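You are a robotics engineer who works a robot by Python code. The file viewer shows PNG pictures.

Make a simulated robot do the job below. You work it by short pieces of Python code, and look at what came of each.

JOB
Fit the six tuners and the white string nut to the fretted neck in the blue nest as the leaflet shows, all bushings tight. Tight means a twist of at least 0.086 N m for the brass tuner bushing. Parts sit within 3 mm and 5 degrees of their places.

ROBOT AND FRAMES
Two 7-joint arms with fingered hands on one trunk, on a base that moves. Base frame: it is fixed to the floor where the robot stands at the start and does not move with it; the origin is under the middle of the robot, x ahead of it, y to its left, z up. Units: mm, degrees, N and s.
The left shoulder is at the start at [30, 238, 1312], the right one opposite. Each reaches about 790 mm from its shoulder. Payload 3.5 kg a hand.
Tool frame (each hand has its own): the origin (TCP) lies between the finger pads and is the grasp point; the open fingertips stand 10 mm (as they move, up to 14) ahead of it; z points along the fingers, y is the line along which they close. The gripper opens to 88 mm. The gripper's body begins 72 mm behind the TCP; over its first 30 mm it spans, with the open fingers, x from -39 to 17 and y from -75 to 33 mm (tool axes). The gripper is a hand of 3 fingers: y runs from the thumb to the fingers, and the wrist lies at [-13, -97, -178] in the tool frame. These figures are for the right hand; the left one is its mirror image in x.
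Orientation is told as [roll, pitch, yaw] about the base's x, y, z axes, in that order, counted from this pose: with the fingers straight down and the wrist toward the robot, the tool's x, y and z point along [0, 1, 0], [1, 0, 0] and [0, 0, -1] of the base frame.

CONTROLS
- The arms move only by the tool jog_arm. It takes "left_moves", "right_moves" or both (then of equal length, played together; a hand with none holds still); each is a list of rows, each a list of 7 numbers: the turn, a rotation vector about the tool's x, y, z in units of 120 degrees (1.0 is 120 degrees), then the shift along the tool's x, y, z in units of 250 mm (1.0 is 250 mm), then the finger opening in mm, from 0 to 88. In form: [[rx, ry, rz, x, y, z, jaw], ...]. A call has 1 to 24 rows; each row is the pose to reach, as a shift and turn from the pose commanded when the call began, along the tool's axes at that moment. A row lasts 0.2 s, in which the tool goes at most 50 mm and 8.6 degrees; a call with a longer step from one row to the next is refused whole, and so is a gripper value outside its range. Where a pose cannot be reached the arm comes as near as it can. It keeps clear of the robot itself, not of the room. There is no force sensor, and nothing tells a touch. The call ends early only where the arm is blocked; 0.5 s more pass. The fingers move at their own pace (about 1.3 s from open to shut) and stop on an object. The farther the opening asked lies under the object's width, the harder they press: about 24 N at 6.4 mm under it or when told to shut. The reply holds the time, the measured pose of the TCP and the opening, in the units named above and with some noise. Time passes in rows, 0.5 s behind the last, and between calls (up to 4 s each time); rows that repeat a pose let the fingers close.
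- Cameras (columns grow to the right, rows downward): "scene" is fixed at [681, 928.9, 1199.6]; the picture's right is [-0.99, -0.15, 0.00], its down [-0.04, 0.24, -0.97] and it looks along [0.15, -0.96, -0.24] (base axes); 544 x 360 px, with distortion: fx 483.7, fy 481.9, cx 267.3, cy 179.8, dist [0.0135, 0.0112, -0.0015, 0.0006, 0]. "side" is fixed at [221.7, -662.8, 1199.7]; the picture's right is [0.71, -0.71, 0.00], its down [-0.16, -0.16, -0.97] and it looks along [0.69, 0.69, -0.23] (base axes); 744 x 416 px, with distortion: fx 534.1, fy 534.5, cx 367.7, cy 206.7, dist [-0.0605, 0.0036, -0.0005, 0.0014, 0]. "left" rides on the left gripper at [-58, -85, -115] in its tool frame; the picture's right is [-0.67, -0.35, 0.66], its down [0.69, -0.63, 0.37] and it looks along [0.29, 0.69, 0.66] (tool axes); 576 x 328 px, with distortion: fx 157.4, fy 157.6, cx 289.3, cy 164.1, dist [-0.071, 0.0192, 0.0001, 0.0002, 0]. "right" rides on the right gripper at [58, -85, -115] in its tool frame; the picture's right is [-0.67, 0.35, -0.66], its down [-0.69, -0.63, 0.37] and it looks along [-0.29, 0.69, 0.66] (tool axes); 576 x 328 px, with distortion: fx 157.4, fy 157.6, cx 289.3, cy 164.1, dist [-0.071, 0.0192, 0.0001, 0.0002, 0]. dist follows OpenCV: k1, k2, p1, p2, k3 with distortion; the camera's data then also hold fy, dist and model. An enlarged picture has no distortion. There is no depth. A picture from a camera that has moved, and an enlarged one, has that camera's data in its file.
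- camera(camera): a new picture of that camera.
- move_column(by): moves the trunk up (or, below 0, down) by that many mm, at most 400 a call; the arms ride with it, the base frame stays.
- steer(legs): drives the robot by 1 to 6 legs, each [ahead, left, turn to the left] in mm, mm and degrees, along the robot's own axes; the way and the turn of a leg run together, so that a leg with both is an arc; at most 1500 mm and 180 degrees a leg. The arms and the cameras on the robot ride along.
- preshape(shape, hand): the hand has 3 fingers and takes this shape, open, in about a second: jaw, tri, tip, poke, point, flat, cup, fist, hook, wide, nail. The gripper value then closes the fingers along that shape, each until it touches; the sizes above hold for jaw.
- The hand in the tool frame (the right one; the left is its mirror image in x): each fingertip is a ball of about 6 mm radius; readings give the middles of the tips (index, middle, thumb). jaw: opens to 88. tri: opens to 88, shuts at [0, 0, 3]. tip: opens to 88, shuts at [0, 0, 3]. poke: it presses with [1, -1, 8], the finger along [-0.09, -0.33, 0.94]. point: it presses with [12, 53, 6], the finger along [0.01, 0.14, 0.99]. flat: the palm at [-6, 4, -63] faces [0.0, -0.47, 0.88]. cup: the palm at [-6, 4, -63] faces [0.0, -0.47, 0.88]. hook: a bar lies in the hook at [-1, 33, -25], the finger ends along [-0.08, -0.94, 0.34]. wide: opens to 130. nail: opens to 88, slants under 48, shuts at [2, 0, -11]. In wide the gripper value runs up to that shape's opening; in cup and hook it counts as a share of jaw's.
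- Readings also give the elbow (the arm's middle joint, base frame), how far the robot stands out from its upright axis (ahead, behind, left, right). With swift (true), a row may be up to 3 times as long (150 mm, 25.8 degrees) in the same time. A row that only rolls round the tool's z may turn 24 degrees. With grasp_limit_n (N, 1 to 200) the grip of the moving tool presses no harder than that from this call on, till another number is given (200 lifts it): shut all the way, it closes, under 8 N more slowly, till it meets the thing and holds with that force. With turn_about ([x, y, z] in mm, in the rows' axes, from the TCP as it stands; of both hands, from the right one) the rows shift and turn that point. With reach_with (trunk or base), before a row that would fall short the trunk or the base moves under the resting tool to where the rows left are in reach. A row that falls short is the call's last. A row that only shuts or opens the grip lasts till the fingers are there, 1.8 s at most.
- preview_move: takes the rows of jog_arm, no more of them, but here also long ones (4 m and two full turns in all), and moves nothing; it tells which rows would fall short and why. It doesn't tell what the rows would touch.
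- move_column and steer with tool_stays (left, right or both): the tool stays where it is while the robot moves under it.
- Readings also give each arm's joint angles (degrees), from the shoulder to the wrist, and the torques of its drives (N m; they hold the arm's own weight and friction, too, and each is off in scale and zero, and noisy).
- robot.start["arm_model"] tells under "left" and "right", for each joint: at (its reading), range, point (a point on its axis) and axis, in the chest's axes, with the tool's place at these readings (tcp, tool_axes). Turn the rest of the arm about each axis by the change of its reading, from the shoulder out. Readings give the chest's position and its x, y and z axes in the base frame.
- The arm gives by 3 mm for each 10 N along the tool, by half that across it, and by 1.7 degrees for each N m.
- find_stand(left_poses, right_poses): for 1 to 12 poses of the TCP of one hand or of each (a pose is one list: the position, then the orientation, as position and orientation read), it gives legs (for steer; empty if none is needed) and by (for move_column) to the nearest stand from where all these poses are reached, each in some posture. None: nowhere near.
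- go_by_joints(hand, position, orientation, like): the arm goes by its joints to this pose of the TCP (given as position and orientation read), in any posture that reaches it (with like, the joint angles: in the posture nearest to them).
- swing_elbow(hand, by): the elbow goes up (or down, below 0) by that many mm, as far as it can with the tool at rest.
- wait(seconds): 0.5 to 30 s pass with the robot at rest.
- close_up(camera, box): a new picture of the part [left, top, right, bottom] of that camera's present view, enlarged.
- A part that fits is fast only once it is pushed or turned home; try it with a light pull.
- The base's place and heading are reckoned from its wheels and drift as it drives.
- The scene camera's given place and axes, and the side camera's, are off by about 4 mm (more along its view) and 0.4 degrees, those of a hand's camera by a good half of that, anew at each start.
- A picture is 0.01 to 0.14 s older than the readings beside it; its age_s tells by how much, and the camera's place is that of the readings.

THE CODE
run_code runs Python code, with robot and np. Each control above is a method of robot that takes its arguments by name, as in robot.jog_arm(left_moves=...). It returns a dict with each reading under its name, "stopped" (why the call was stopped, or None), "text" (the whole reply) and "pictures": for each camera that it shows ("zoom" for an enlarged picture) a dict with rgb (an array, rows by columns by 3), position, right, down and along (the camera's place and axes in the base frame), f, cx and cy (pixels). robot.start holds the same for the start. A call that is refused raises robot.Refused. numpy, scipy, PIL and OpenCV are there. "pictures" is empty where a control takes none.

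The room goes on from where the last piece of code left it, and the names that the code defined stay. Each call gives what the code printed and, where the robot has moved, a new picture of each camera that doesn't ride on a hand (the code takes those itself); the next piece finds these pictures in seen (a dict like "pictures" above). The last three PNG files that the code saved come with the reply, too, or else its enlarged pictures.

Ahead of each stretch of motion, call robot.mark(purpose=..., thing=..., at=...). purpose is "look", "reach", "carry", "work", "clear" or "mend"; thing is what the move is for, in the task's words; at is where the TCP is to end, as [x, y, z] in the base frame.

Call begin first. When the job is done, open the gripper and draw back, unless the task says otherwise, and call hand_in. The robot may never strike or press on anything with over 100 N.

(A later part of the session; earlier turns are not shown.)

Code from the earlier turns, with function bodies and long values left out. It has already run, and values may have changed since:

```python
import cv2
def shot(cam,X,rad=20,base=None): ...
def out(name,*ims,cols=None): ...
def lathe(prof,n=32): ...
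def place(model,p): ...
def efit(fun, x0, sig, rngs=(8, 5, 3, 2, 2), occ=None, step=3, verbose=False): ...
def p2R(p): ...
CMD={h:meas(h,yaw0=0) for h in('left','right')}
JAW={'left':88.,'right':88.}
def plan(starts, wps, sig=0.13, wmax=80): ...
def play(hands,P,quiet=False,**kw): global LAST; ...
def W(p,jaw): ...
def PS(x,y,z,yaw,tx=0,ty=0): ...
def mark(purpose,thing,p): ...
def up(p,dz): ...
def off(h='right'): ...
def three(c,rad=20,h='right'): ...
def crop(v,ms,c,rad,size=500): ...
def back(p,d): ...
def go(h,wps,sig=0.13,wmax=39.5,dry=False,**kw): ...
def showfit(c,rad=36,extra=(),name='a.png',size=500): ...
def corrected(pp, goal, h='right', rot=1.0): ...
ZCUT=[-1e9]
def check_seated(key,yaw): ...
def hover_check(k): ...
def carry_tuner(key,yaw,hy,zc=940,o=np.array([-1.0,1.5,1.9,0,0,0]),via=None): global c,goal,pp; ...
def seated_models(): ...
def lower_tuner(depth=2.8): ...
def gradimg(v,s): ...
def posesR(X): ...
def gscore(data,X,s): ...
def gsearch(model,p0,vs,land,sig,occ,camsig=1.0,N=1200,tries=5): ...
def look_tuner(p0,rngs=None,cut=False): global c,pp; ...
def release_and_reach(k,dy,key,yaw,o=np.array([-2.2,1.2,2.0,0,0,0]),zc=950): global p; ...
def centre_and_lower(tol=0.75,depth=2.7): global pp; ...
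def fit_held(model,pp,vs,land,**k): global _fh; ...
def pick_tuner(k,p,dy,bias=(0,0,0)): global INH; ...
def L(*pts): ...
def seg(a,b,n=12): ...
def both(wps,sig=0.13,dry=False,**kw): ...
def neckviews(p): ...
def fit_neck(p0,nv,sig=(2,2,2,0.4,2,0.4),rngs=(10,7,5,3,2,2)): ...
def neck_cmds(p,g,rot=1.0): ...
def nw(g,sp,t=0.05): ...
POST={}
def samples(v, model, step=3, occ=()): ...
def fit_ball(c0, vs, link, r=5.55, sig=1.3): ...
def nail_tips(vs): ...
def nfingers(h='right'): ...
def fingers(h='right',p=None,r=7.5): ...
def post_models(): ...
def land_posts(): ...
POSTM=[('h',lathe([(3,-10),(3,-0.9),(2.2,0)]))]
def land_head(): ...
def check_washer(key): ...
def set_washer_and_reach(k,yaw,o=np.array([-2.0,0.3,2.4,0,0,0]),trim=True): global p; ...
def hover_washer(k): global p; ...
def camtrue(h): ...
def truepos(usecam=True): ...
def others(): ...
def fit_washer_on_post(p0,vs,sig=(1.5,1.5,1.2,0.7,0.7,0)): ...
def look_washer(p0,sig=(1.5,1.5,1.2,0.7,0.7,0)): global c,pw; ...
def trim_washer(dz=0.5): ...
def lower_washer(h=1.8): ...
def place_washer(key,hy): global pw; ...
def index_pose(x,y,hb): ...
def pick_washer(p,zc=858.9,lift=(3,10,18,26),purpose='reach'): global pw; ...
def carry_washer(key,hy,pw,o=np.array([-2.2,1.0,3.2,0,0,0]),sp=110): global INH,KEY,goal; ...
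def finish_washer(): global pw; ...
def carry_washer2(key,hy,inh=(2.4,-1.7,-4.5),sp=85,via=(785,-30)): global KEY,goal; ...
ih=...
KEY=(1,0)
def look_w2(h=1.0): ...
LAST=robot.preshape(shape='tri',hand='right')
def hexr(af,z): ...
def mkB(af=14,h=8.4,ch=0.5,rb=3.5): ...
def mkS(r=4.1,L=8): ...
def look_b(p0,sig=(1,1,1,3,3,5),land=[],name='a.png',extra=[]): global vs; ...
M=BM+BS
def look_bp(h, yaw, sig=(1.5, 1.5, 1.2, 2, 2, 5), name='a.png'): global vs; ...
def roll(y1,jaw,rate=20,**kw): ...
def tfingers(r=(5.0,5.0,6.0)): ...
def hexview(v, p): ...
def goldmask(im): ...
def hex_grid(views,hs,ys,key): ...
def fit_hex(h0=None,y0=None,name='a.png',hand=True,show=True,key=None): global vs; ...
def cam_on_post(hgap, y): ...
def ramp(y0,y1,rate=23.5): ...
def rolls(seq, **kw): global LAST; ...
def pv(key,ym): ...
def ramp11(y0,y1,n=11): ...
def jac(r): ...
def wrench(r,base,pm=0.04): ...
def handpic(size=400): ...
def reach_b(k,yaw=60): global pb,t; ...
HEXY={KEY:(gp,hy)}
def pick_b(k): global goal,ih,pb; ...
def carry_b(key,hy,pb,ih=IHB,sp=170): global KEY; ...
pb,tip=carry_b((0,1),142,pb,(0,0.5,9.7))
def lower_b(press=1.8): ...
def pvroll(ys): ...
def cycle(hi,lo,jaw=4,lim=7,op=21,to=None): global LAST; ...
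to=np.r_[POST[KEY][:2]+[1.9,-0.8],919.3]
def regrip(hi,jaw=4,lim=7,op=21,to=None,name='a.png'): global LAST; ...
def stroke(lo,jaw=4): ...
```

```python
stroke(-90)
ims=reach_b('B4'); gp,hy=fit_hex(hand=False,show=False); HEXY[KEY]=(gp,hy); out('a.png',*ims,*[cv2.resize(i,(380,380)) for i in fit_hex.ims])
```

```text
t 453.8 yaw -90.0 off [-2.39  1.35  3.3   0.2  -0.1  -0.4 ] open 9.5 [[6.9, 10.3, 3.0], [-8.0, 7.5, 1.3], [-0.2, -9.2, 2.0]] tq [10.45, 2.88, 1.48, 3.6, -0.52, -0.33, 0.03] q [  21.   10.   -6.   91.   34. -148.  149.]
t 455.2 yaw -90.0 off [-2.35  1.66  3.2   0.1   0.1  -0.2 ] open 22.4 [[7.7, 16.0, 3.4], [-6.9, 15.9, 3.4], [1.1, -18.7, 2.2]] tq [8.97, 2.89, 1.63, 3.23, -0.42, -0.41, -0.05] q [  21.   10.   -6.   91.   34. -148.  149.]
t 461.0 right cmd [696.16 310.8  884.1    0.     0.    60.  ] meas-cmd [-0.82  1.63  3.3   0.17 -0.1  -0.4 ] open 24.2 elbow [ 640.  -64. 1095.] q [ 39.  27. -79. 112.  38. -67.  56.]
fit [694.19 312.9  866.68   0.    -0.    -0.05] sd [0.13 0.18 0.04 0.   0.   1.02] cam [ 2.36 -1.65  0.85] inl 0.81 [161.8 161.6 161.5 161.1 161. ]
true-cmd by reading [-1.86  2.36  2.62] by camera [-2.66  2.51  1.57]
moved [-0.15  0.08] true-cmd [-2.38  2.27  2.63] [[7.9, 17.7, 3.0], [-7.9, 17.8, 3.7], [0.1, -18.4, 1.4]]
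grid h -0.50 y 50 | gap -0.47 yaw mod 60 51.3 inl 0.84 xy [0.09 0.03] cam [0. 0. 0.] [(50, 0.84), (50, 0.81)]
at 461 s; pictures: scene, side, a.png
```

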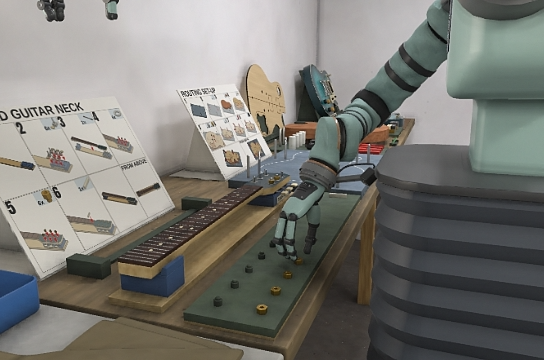

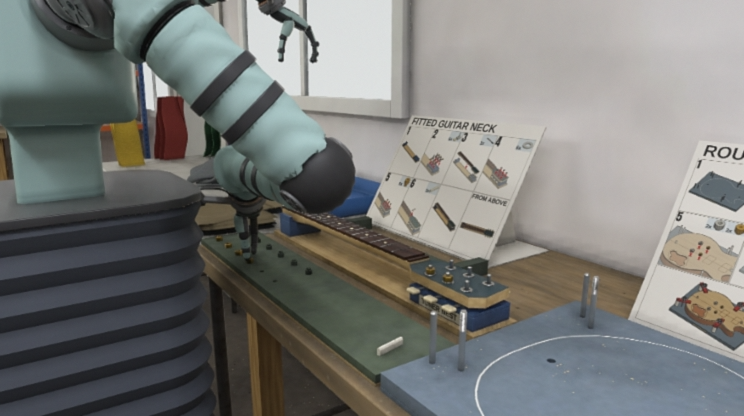

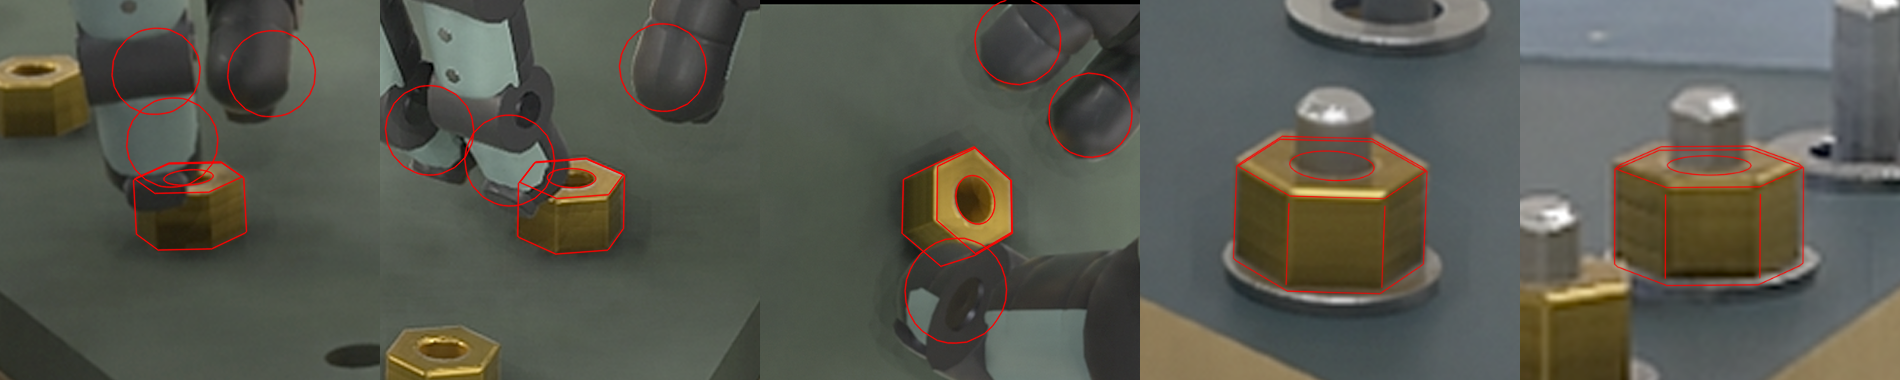

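```python
ok=pick_b('B4'); print(ok); import shutil; shutil.copy('a.png','b.png')
if ok: pb,tip=carry_b((0,2),138,pb,0.5*ih+0.5*np.array([0,0.5,9.7]))
```

```text
shift [ -0.02  -0.5  -11.11   0.     0.     0.  ]
12.1 [[7.4, 9.9, 2.8], [-7.7, 11.2, 2.4], [-0.2, -13.3, 1.5]] [-0.64  1.34  2.81  0.17 -0.1  -0.4 ]
8.6 [[7.0, 7.8, 3.2], [-6.7, 10.7, 2.6], [1.1, -9.6, 1.2]] [-0.74  1.33  3.21  0.22 -0.01 -0.4 ]
fit [694.4  312.63 892.76   0.37   4.02 -10.18] sd [0.16 0.29 0.15 1.78 0.98 4.18] cam [ 0.6  -0.99 -0.1 ] inl 0.86 [41.5 41.4 41.4 41.2 41.1]
tip-goal [-0.43 -0.14 19.08] 8.6 [[7.0, 7.8, 3.2], [-6.7, 10.7, 2.6], [1.1, -9.6, 1.2]]
true-cmd by reading [-1.79  2.06  2.53] by camera [-3.09  2.1   3.63]
in hand [-0.55  0.75  9.23] tilt [0.37 4.02]
False
at 464 s; pictures: scene, side, a.png, b.png
```

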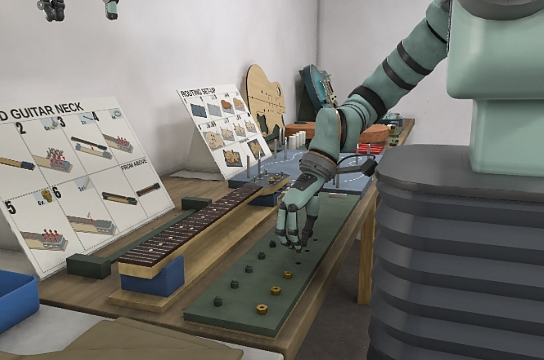

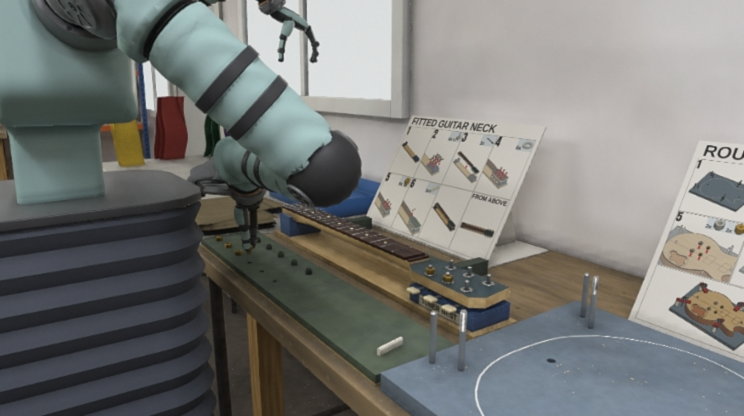

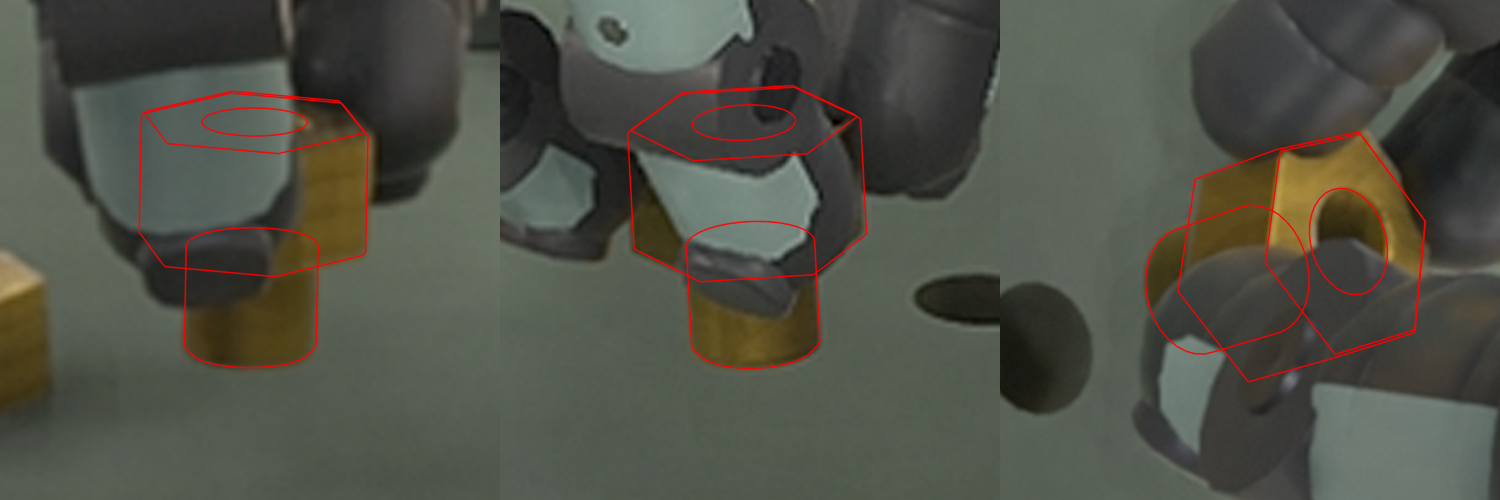

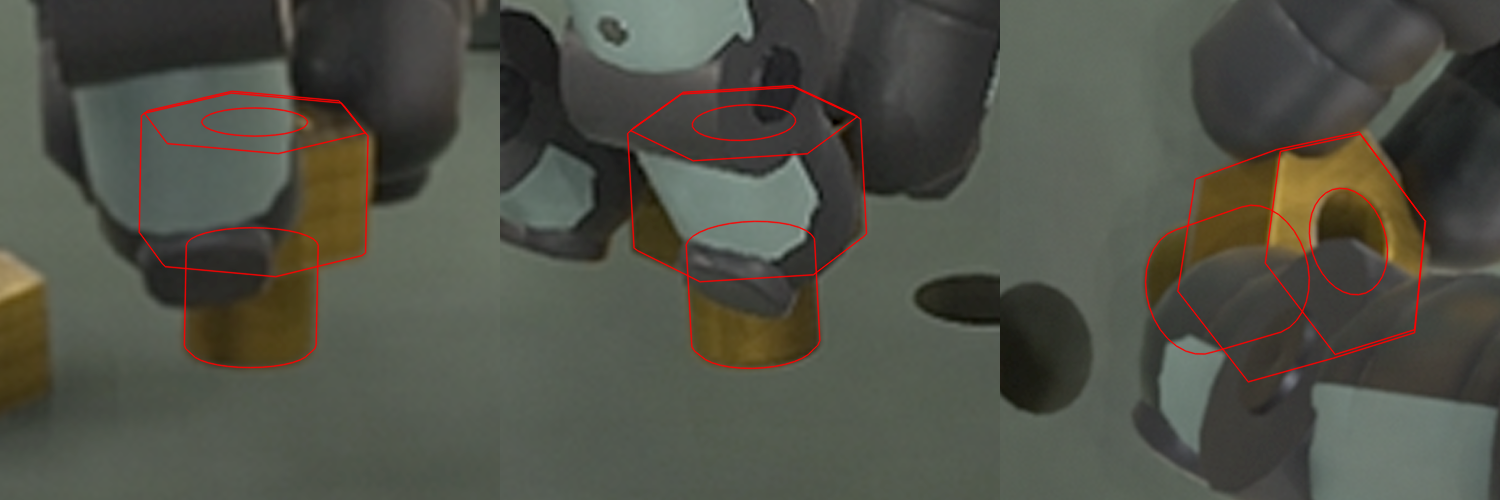

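```python
pb,tip=carry_b((0,2),138,pb,0.5*ih+0.5*np.array([0.5,0.2,9.7]))
```

```text
469.1 7.1 [[8.1, 6.1, 2.7], [-6.7, 10.7, 2.6], [0.3, -9.4, 2.1]] [-1.45  0.86  2.83  0.01 -0.14 -0.2 ] [  57.   54.  -70.   53.  153. -115.  -96.]
fit [857.86 -97.93 936.03  -0.02  -0.41  65.7 ] sd [0.2  0.21 0.21 1.16 1.52 4.49] cam [-0.17  0.61 -2.17] inl 0.70 [111.7 111.3 111.2 111.  110.9]
tip-post [0.21 0.57] gap over washer 22.73 7.1 [[8.1, 6.1, 2.7], [-6.7, 10.7, 2.6], [0.3, -9.4, 2.1]] [-1.45  0.86  2.83  0.01 -0.14 -0.2 ]
at 469 s; pictures: scene, side, a.png
```

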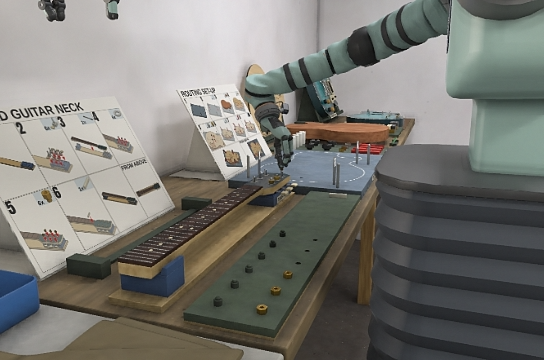

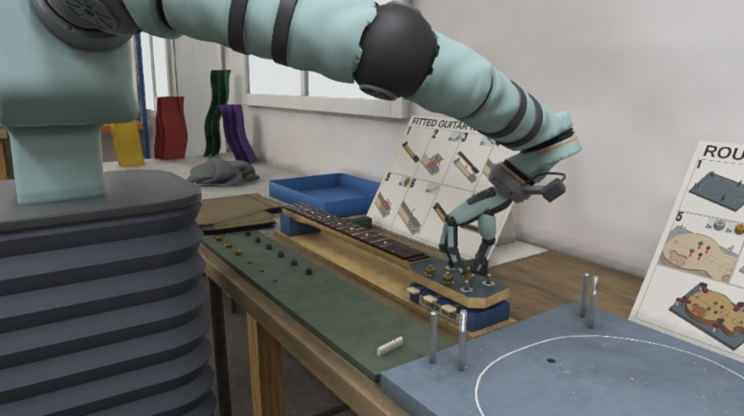

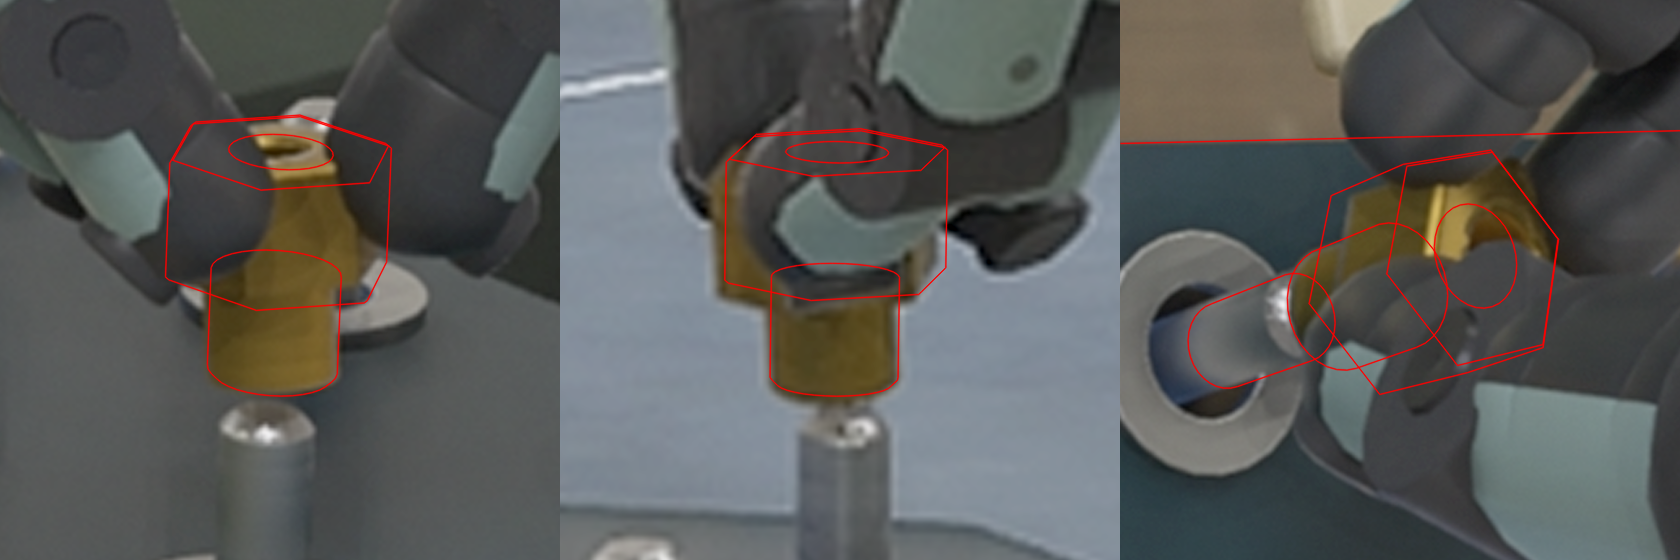

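```python
POST0={k:v.copy() for k,v in POST.items()}
def refit_post(k,bare=True,upd=True):
    L=10 if bare else 4
    PM=[('h',lathe([(3,-L),(3,-1.1),(1.9,0)]))]; v=[shot('side',POST[k][:3],14),shot('scene',POST[k][:3],14)]; ZCUT[0]=926.7-L+1.5
    oc=tfingers()+[q for j in POST if j!=k for q in place(POSTM,POST[j])]
    q=efit(lambda x:[(a,place(PM,x)) for a in v],POST[k],[0.8,0.8,0.2,0,0,0],(6,4,2,2),occ=lambda a:tfingers(),step=1.5); ZCUT[0]=-1e9
    print('post',k,q[:3]-POST0[k][:3],'sd',efit.sd[:2],'inl %.2f'%efit.inl)
    if upd and efit.inl>0.6 and efit.sd[:2].max()<0.35: POST[k][:2]=q[:2]
    return [crop(a,[place(PM,q)],POST[k][:3]-[0,0,5],14,300) for a in v]
ims=[]
for k in [(0,2),(1,0),(1,1),(1,2)]: ims+=refit_post(k)
out('a.png',*ims,cols=4); print(tip[:2]-POST[KEY][:2])
```

```text
post (0, 2) [-0.3   0.03  0.09] sd [0.15 0.18] inl 0.71
post (1, 0) [0.06 0.37 0.  ] sd [0.17 0.27] inl 0.59
post (1, 1) [0.13 0.06 0.03] sd [0.18 0.25] inl 0.68
post (1, 2) [0.15 0.2  0.12] sd [0.15 0.16] inl 0.95
[0.5  0.54]
at 469 s; pictures: a.png
```

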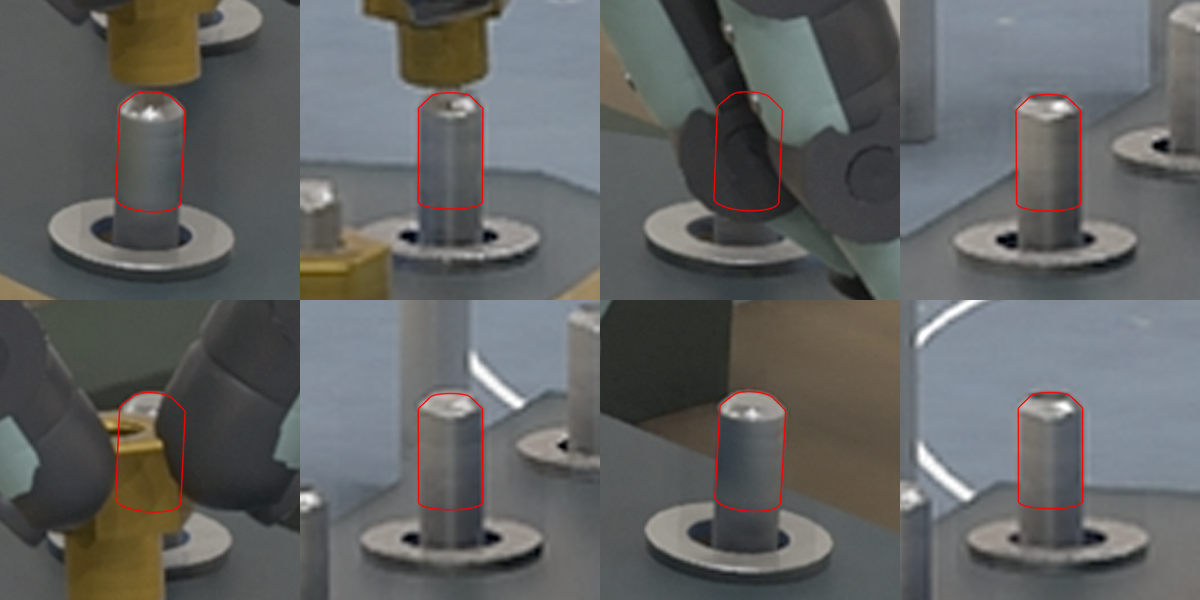

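```python
gp,hy=lower_b(press=2.6)
```

```text
[859.64 -99.97 921.24   0.     0.   138.  ] [-1.59 -0.64  0.86  0.01 -0.14 -0.2 ] 7.2 [[7.7, 5.6, 3.4], [-8.6, 8.4, 1.8], [1.2, -6.7, 0.6]]
grid h 7.50 y 40 | gap 7.53 yaw mod 60 46.3 inl 0.12 xy [0.   0.01] cam [-0.05  0.04  0.03] [(10, 0.12), (24, 0.11)]
at 471 s; pictures: scene, side, a.png
```

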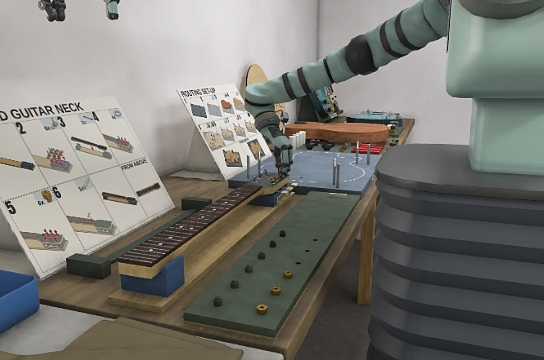

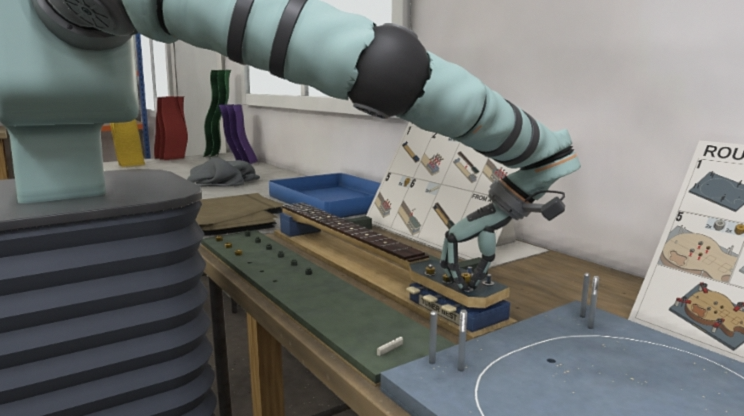

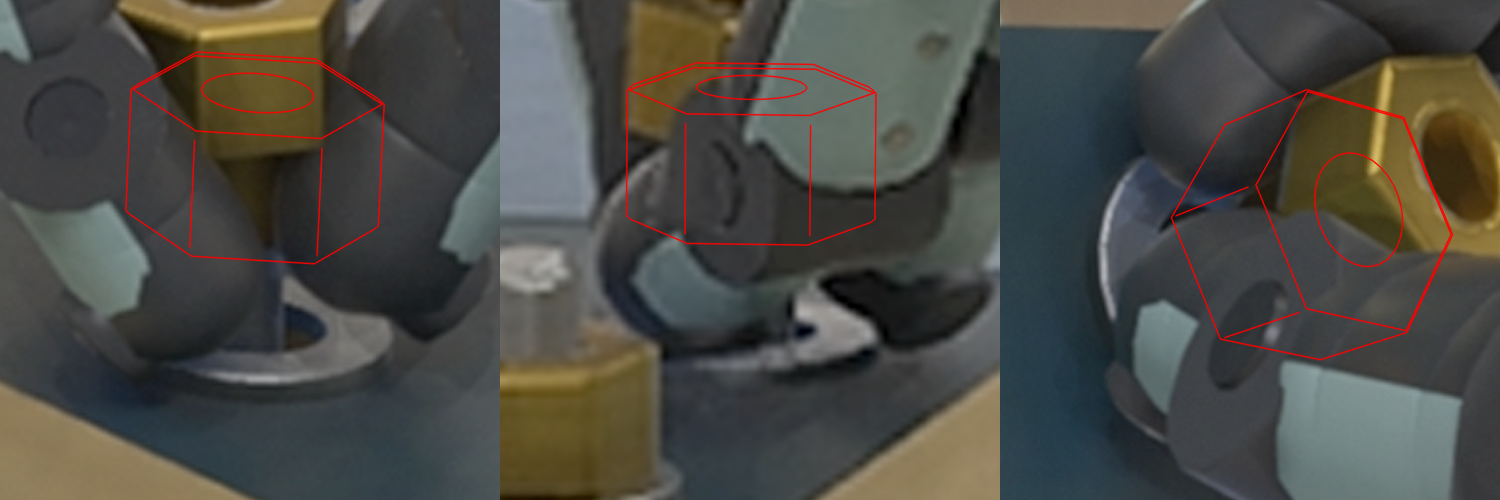

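```python
print(CMD['right'],JAW['right'],KEY,LAST['time'],LAST['right_fingertips'],LAST['right_joint torques'])
c=np.r_[POST[KEY][:2],922]; vs=three(c,28)
out('a.png',*[crop(v,[place(POSTM,POST[KEY])],c,24,620) for v in vs])
out('b.png',*[crop(v,[],c,24,620) for v in vs])
```

```text
[859.64 -99.97 921.24   0.     0.   138.  ] 0.0 (0, 2) 471.2 [[7.7, 5.6, 3.4], [-8.6, 8.4, 1.8], [1.2, -6.7, 0.6]] [12.2, 7.66, 4.63, -0.19, 0.5, 0.04, -0.05]
at 471 s; pictures: a.png, b.png
```

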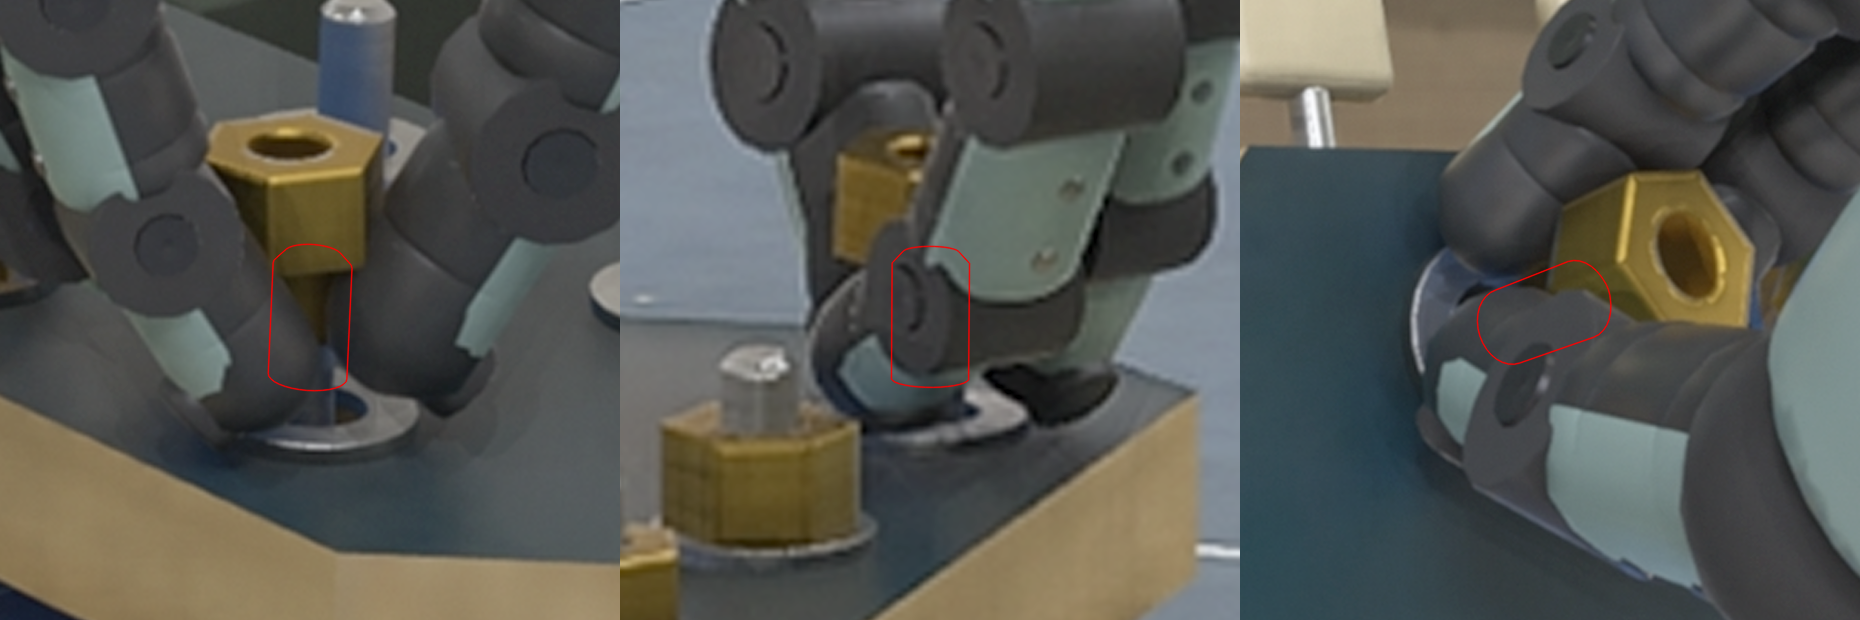

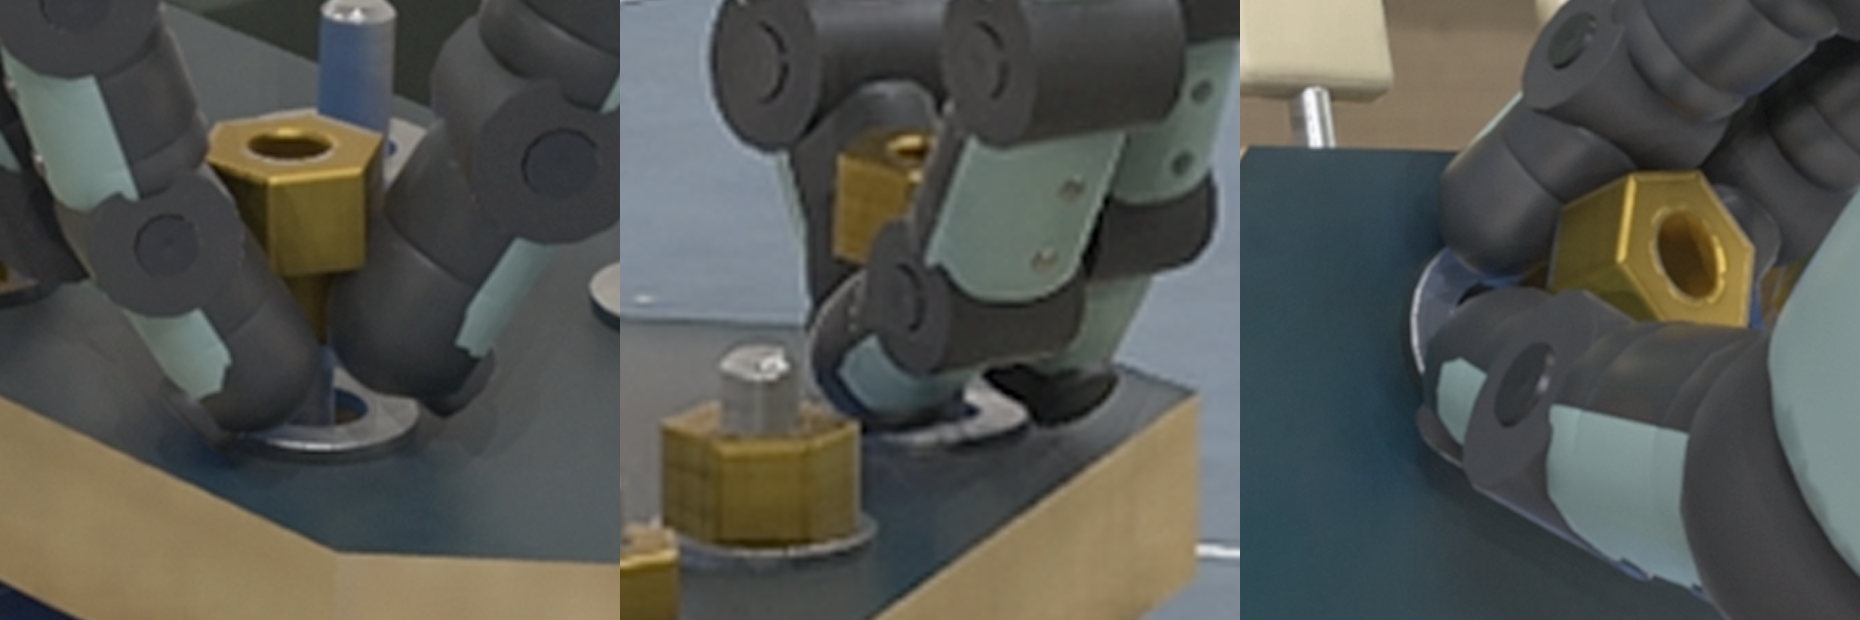

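```python
mark('mend','bushing',PS(*POST[KEY][:2],923,0))
r=rolls([(CMD['right'][5],22)])
c=np.r_[POST[KEY][:2],922]; vs=three(c,28)
out('a.png',*[crop(v,[],c,20,600) for v in vs])
```

```text
t 472.5 yaw 138.0 off [-1.4   1.53  2.06  0.01 -0.14 -0.2 ] open 20.1 [[8.2, 15.6, 3.8], [-8.3, 16.2, 3.3], [0.2, -17.1, 1.7]] tq [12.61, 8.59, 4.27, -1.45, 0.15, -0.3, -0.01] q [  54.   50.  -66.   47.  149. -116.  -98.]
at 473 s; pictures: scene, side, a.png
```

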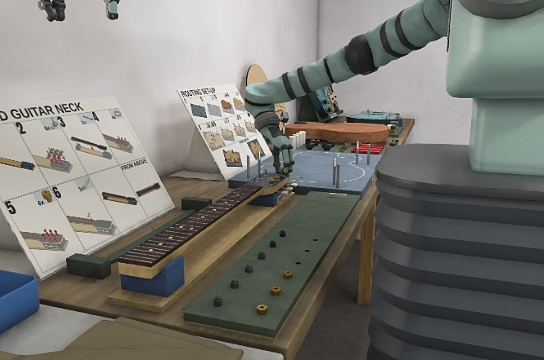

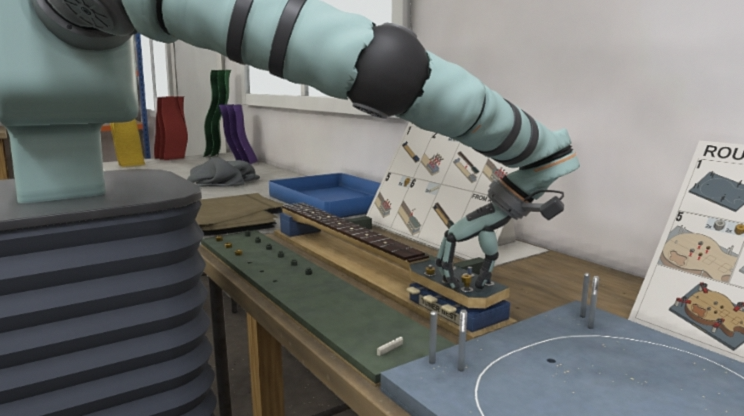

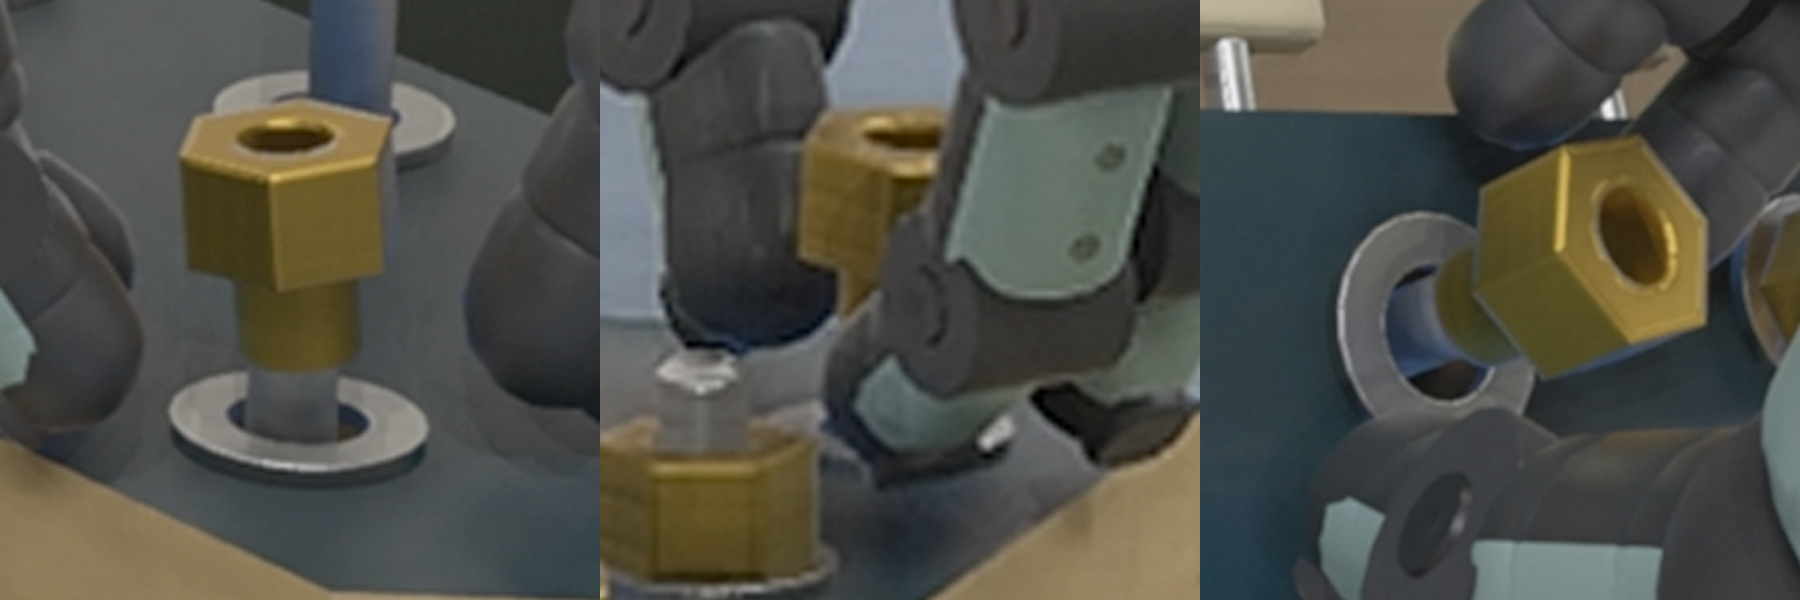

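```python
best=[]
for y in (10,30,50):
    q=fit_held(M,PS(*POST[KEY][:2],925.3,y),vs,land_head(),sig=(0.8,0.8,1.2,5,5,10),other=others()); best.append((efit.inl,q,fit_held.f))
best.sort(key=lambda a:-a[0]); pb=best[0][1]; print(pb,pb[:2]-POST[KEY][:2]); t=truepos(); print(t-CMD['right'][:3])
out('a.png',*[crop(v,[m],c,20,600) for v,m in best[0][2]])
```

```text
fit [857.28 -97.82 925.22  -3.88  -3.69   7.62] sd [0.1  0.15 0.09 0.85 0.59 1.28] cam [-0.67  1.79 -0.36] inl 0.75 [213.3 213.1 212.9 212.6 212.1]
fit [857.31 -97.73 925.2   -4.5   -3.44   7.63] sd [0.1  0.14 0.09 0.74 0.56 1.21] cam [-0.76  2.03 -0.81] inl 0.79 [184.6 184.3 184.2 184.2 183.5]
fit [857.29 -97.81 925.18  -3.23  -3.8   67.78] sd [0.1  0.15 0.1  0.9  0.63 1.31] cam [-0.66  1.75 -0.29] inl 0.73 [197.4 197.1 196.8 196.7 195.6]
[857.31 -97.73 925.2   -4.5   -3.44   7.63] [-0.09  0.74]
true-cmd by reading [-1.05  2.82  2.7 ] by camera [-1.16  1.07  2.93]
[-1.33  1.6   2.93]
at 473 s; pictures: a.png
```

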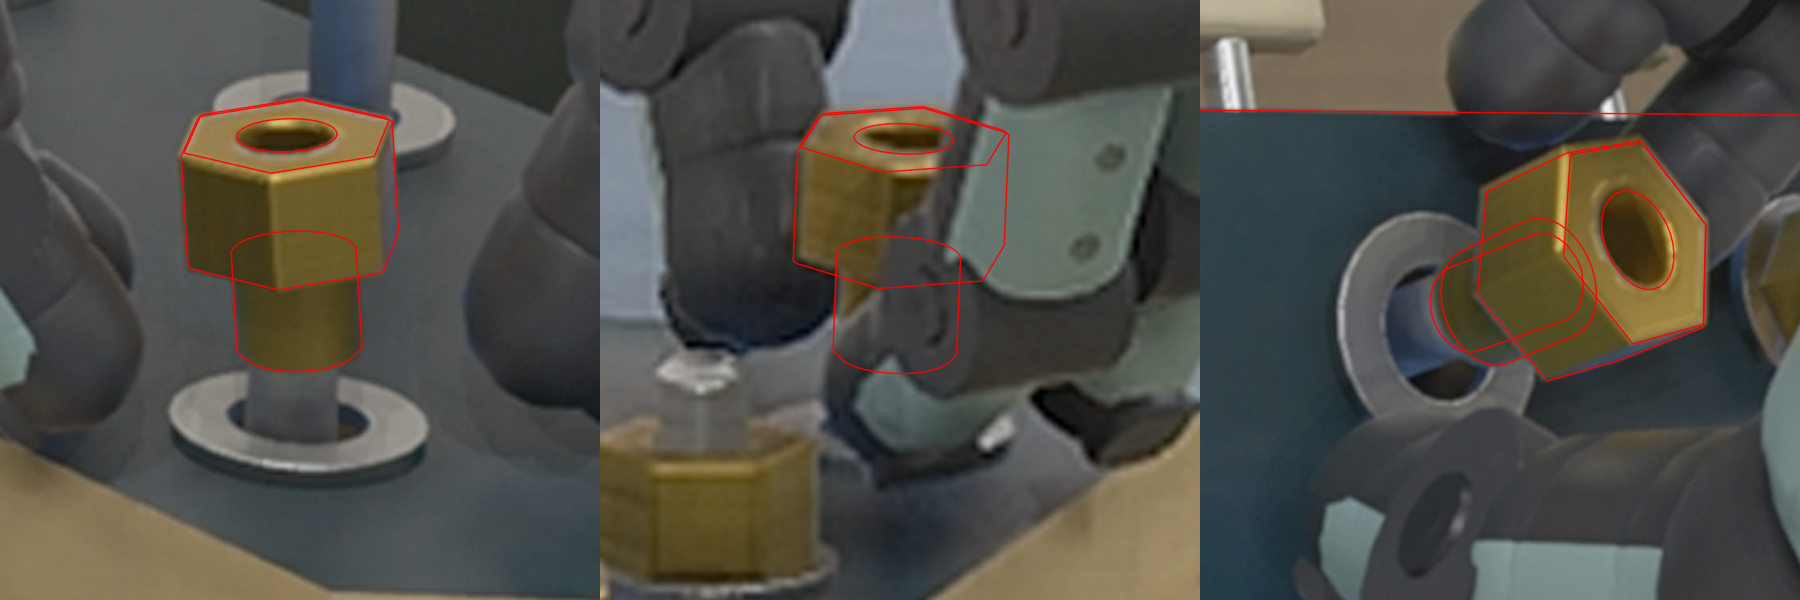

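```python
c0=CMD['right'].copy(); c1=c0.copy(); c1[:2]+=[-0.45,-0.6]; c1[2]=930.3
P=plan([W(c0,22)],[([W(c1,22)],22)],0.08,39)
r=play(['right'],np.vstack([P,W(c1,22),W(c1,0),W(c1,0),W(c1,0),W(up(c1,1),0),W(up(c1,2),0)]),grasp_limit_n=7,quiet=True); print(r['right_opening'],r['right_fingertips'],off())
pb,tip=look_bp(13.4,8,sig=(0.6,0.6,1.2,3,3,8))
```

```text
4.6 [[7.5, 8.2, 4.5], [-6.7, 10.2, 3.6], [0.1, -9.8, 3.0]] [-2.6   1.2   0.6   0.01 -0.14 -0.2 ]
fit [857.45 -98.01 924.85   0.55  -3.03   8.94] sd [0.24 0.22 0.14 1.11 1.45 3.72] cam [ 0.32  1.09 -0.3 ] inl 0.79 [106.5 106.1 105.9 105.9 105.8]
tip-post [0.41 0.53] gap over washer 11.55 4.6 [[7.5, 8.2, 4.5], [-6.7, 10.2, 3.6], [0.1, -9.8, 3.0]] [-2.6   1.2   0.6   0.01 -0.14 -0.2 ]
at 475 s; pictures: scene, side, a.png
```

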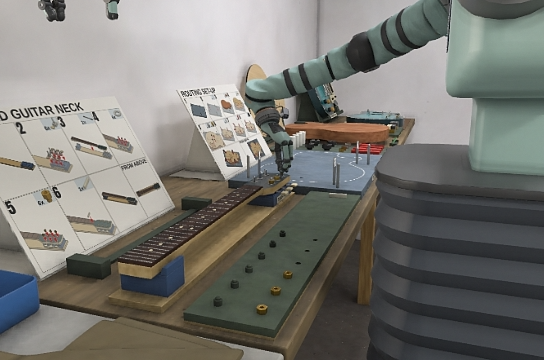

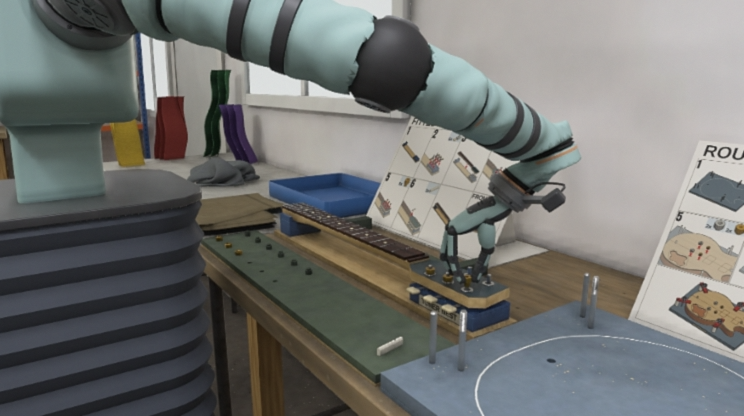

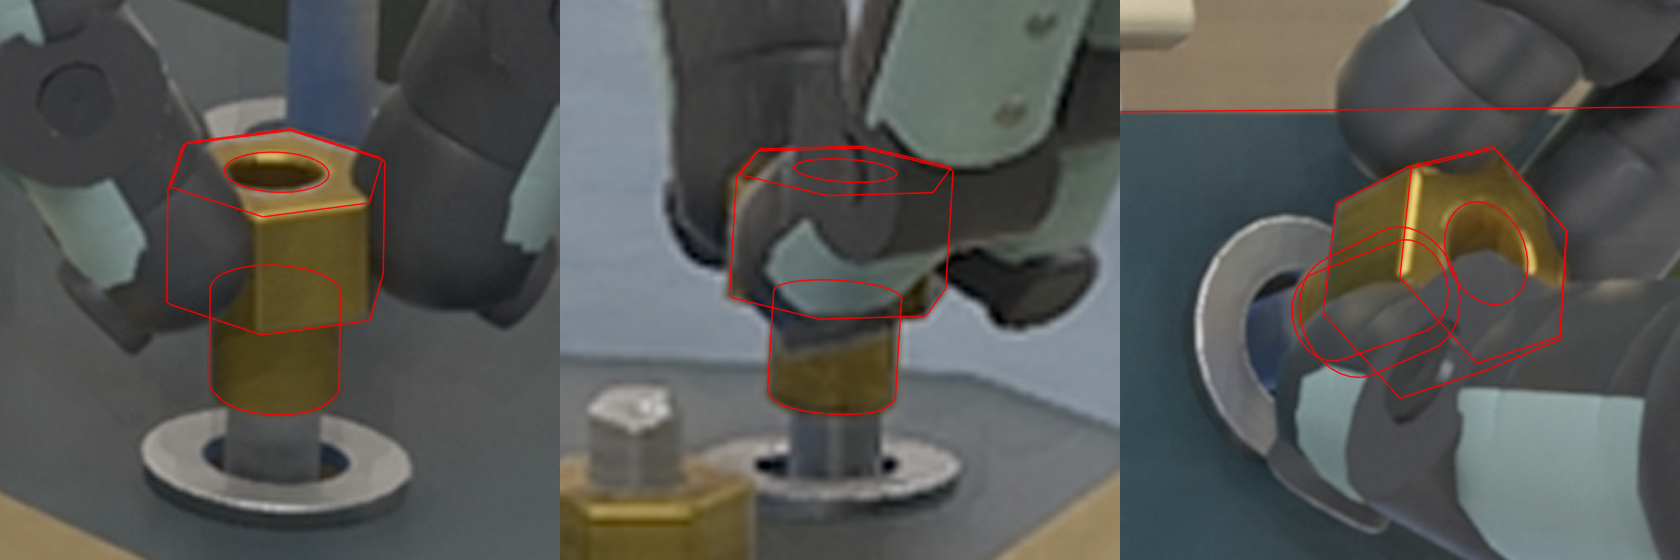

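```python
r=rolls([(y,0) for y in ramp(138,113,10)])
pb,tip=look_bp(12.6,8-25,sig=(0.6,0.6,1.2,3,3,10))
```

```text
t 476.3 yaw 113.0 off [-1.7   1.27  1.    0.    0.   -0.4 ] open 4.6 [[7.5, 8.2, 4.5], [-6.7, 10.2, 3.6], [0.1, -9.8, 3.0]] tq [11.13, 9.29, 4.9, -0.88, 0.46, -0.2, -0.03] q [ 48.  59. -62.  58. 149. -99. -84.]
fit [857.45 -97.89 925.44  -1.61  -3.52 -21.36] sd [0.2  0.23 0.15 1.23 1.22 3.75] cam [ 0.33  0.44 -0.13] inl 0.69 [99.5 99.4 99.3 99.3 98.7]
tip-post [0.47 0.38] gap over washer 12.14 4.6 [[7.5, 8.2, 4.5], [-6.7, 10.2, 3.6], [0.1, -9.8, 3.0]] [-1.7   1.27  1.    0.    0.   -0.4 ]
at 476 s; pictures: scene, side, a.png
```

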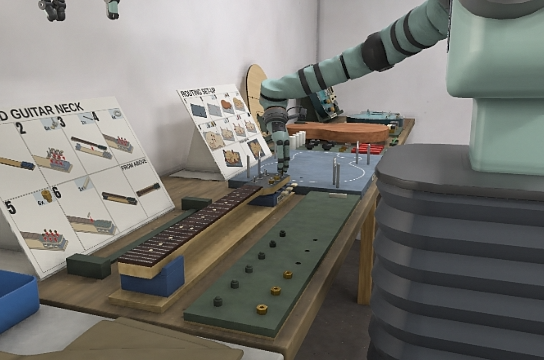

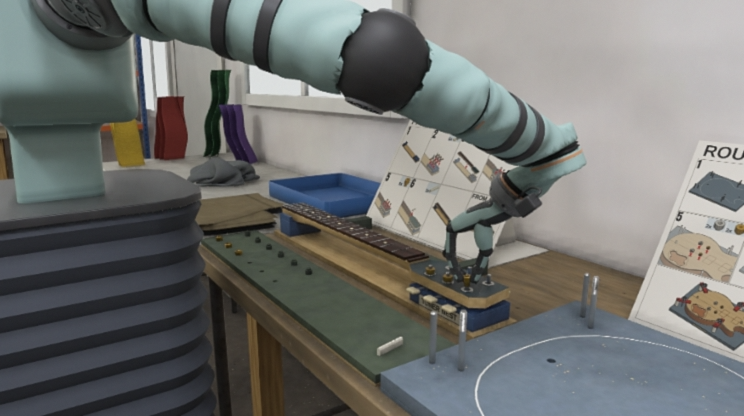

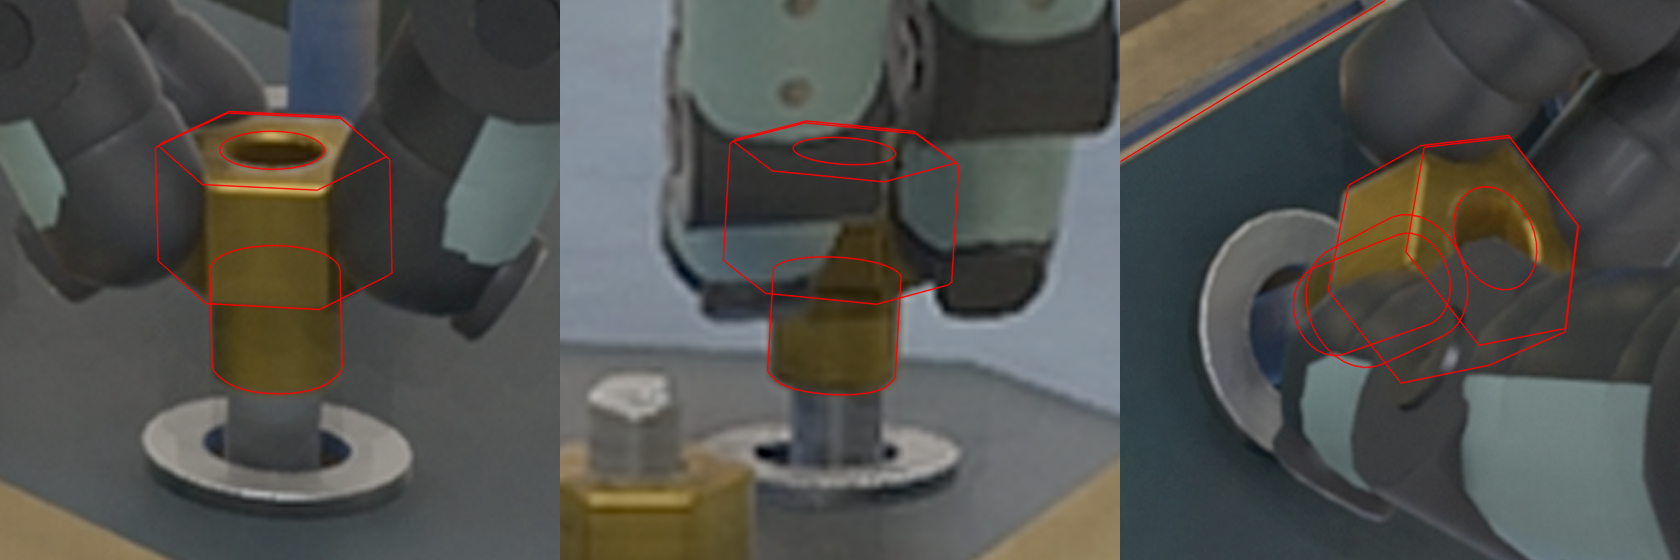

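```python
gl=pb.copy(); gl[3:5]=0; gl[:2]=POST[KEY][:2]+[0.25,0.05]
c1=corrected(pb,gl); print(c1-CMD['right'])
c2=up(c1,-5); c2[5]-=12
r=go('right',[(c1,0,5,0.5),(c2,0,9)],sig=0.08,quiet=True)
pb,tip=look_bp(8.0,-33,sig=(0.6,0.6,2.0,3,3,10))
```

```text
[ 0.63 -0.72 -0.2   1.61  3.52  0.  ]
fit [857.35 -98.32 920.25  -1.69  -1.78 -24.89] sd [0.31 0.35 0.68 1.94 2.16 5.55] cam [ 1.06  0.62 -0.38] inl 0.50 [82.9 82.4 82.1 82.1 82.1]
tip-post [ 0.15 -0.05] gap over washer 6.95 4.6 [[7.5, 8.2, 4.5], [-6.7, 10.2, 3.6], [0.1, -9.8, 3.0]] [-1.69  0.79  0.9  -0.03 -0.06 -0.14]
at 478 s; pictures: scene, side, a.png
```

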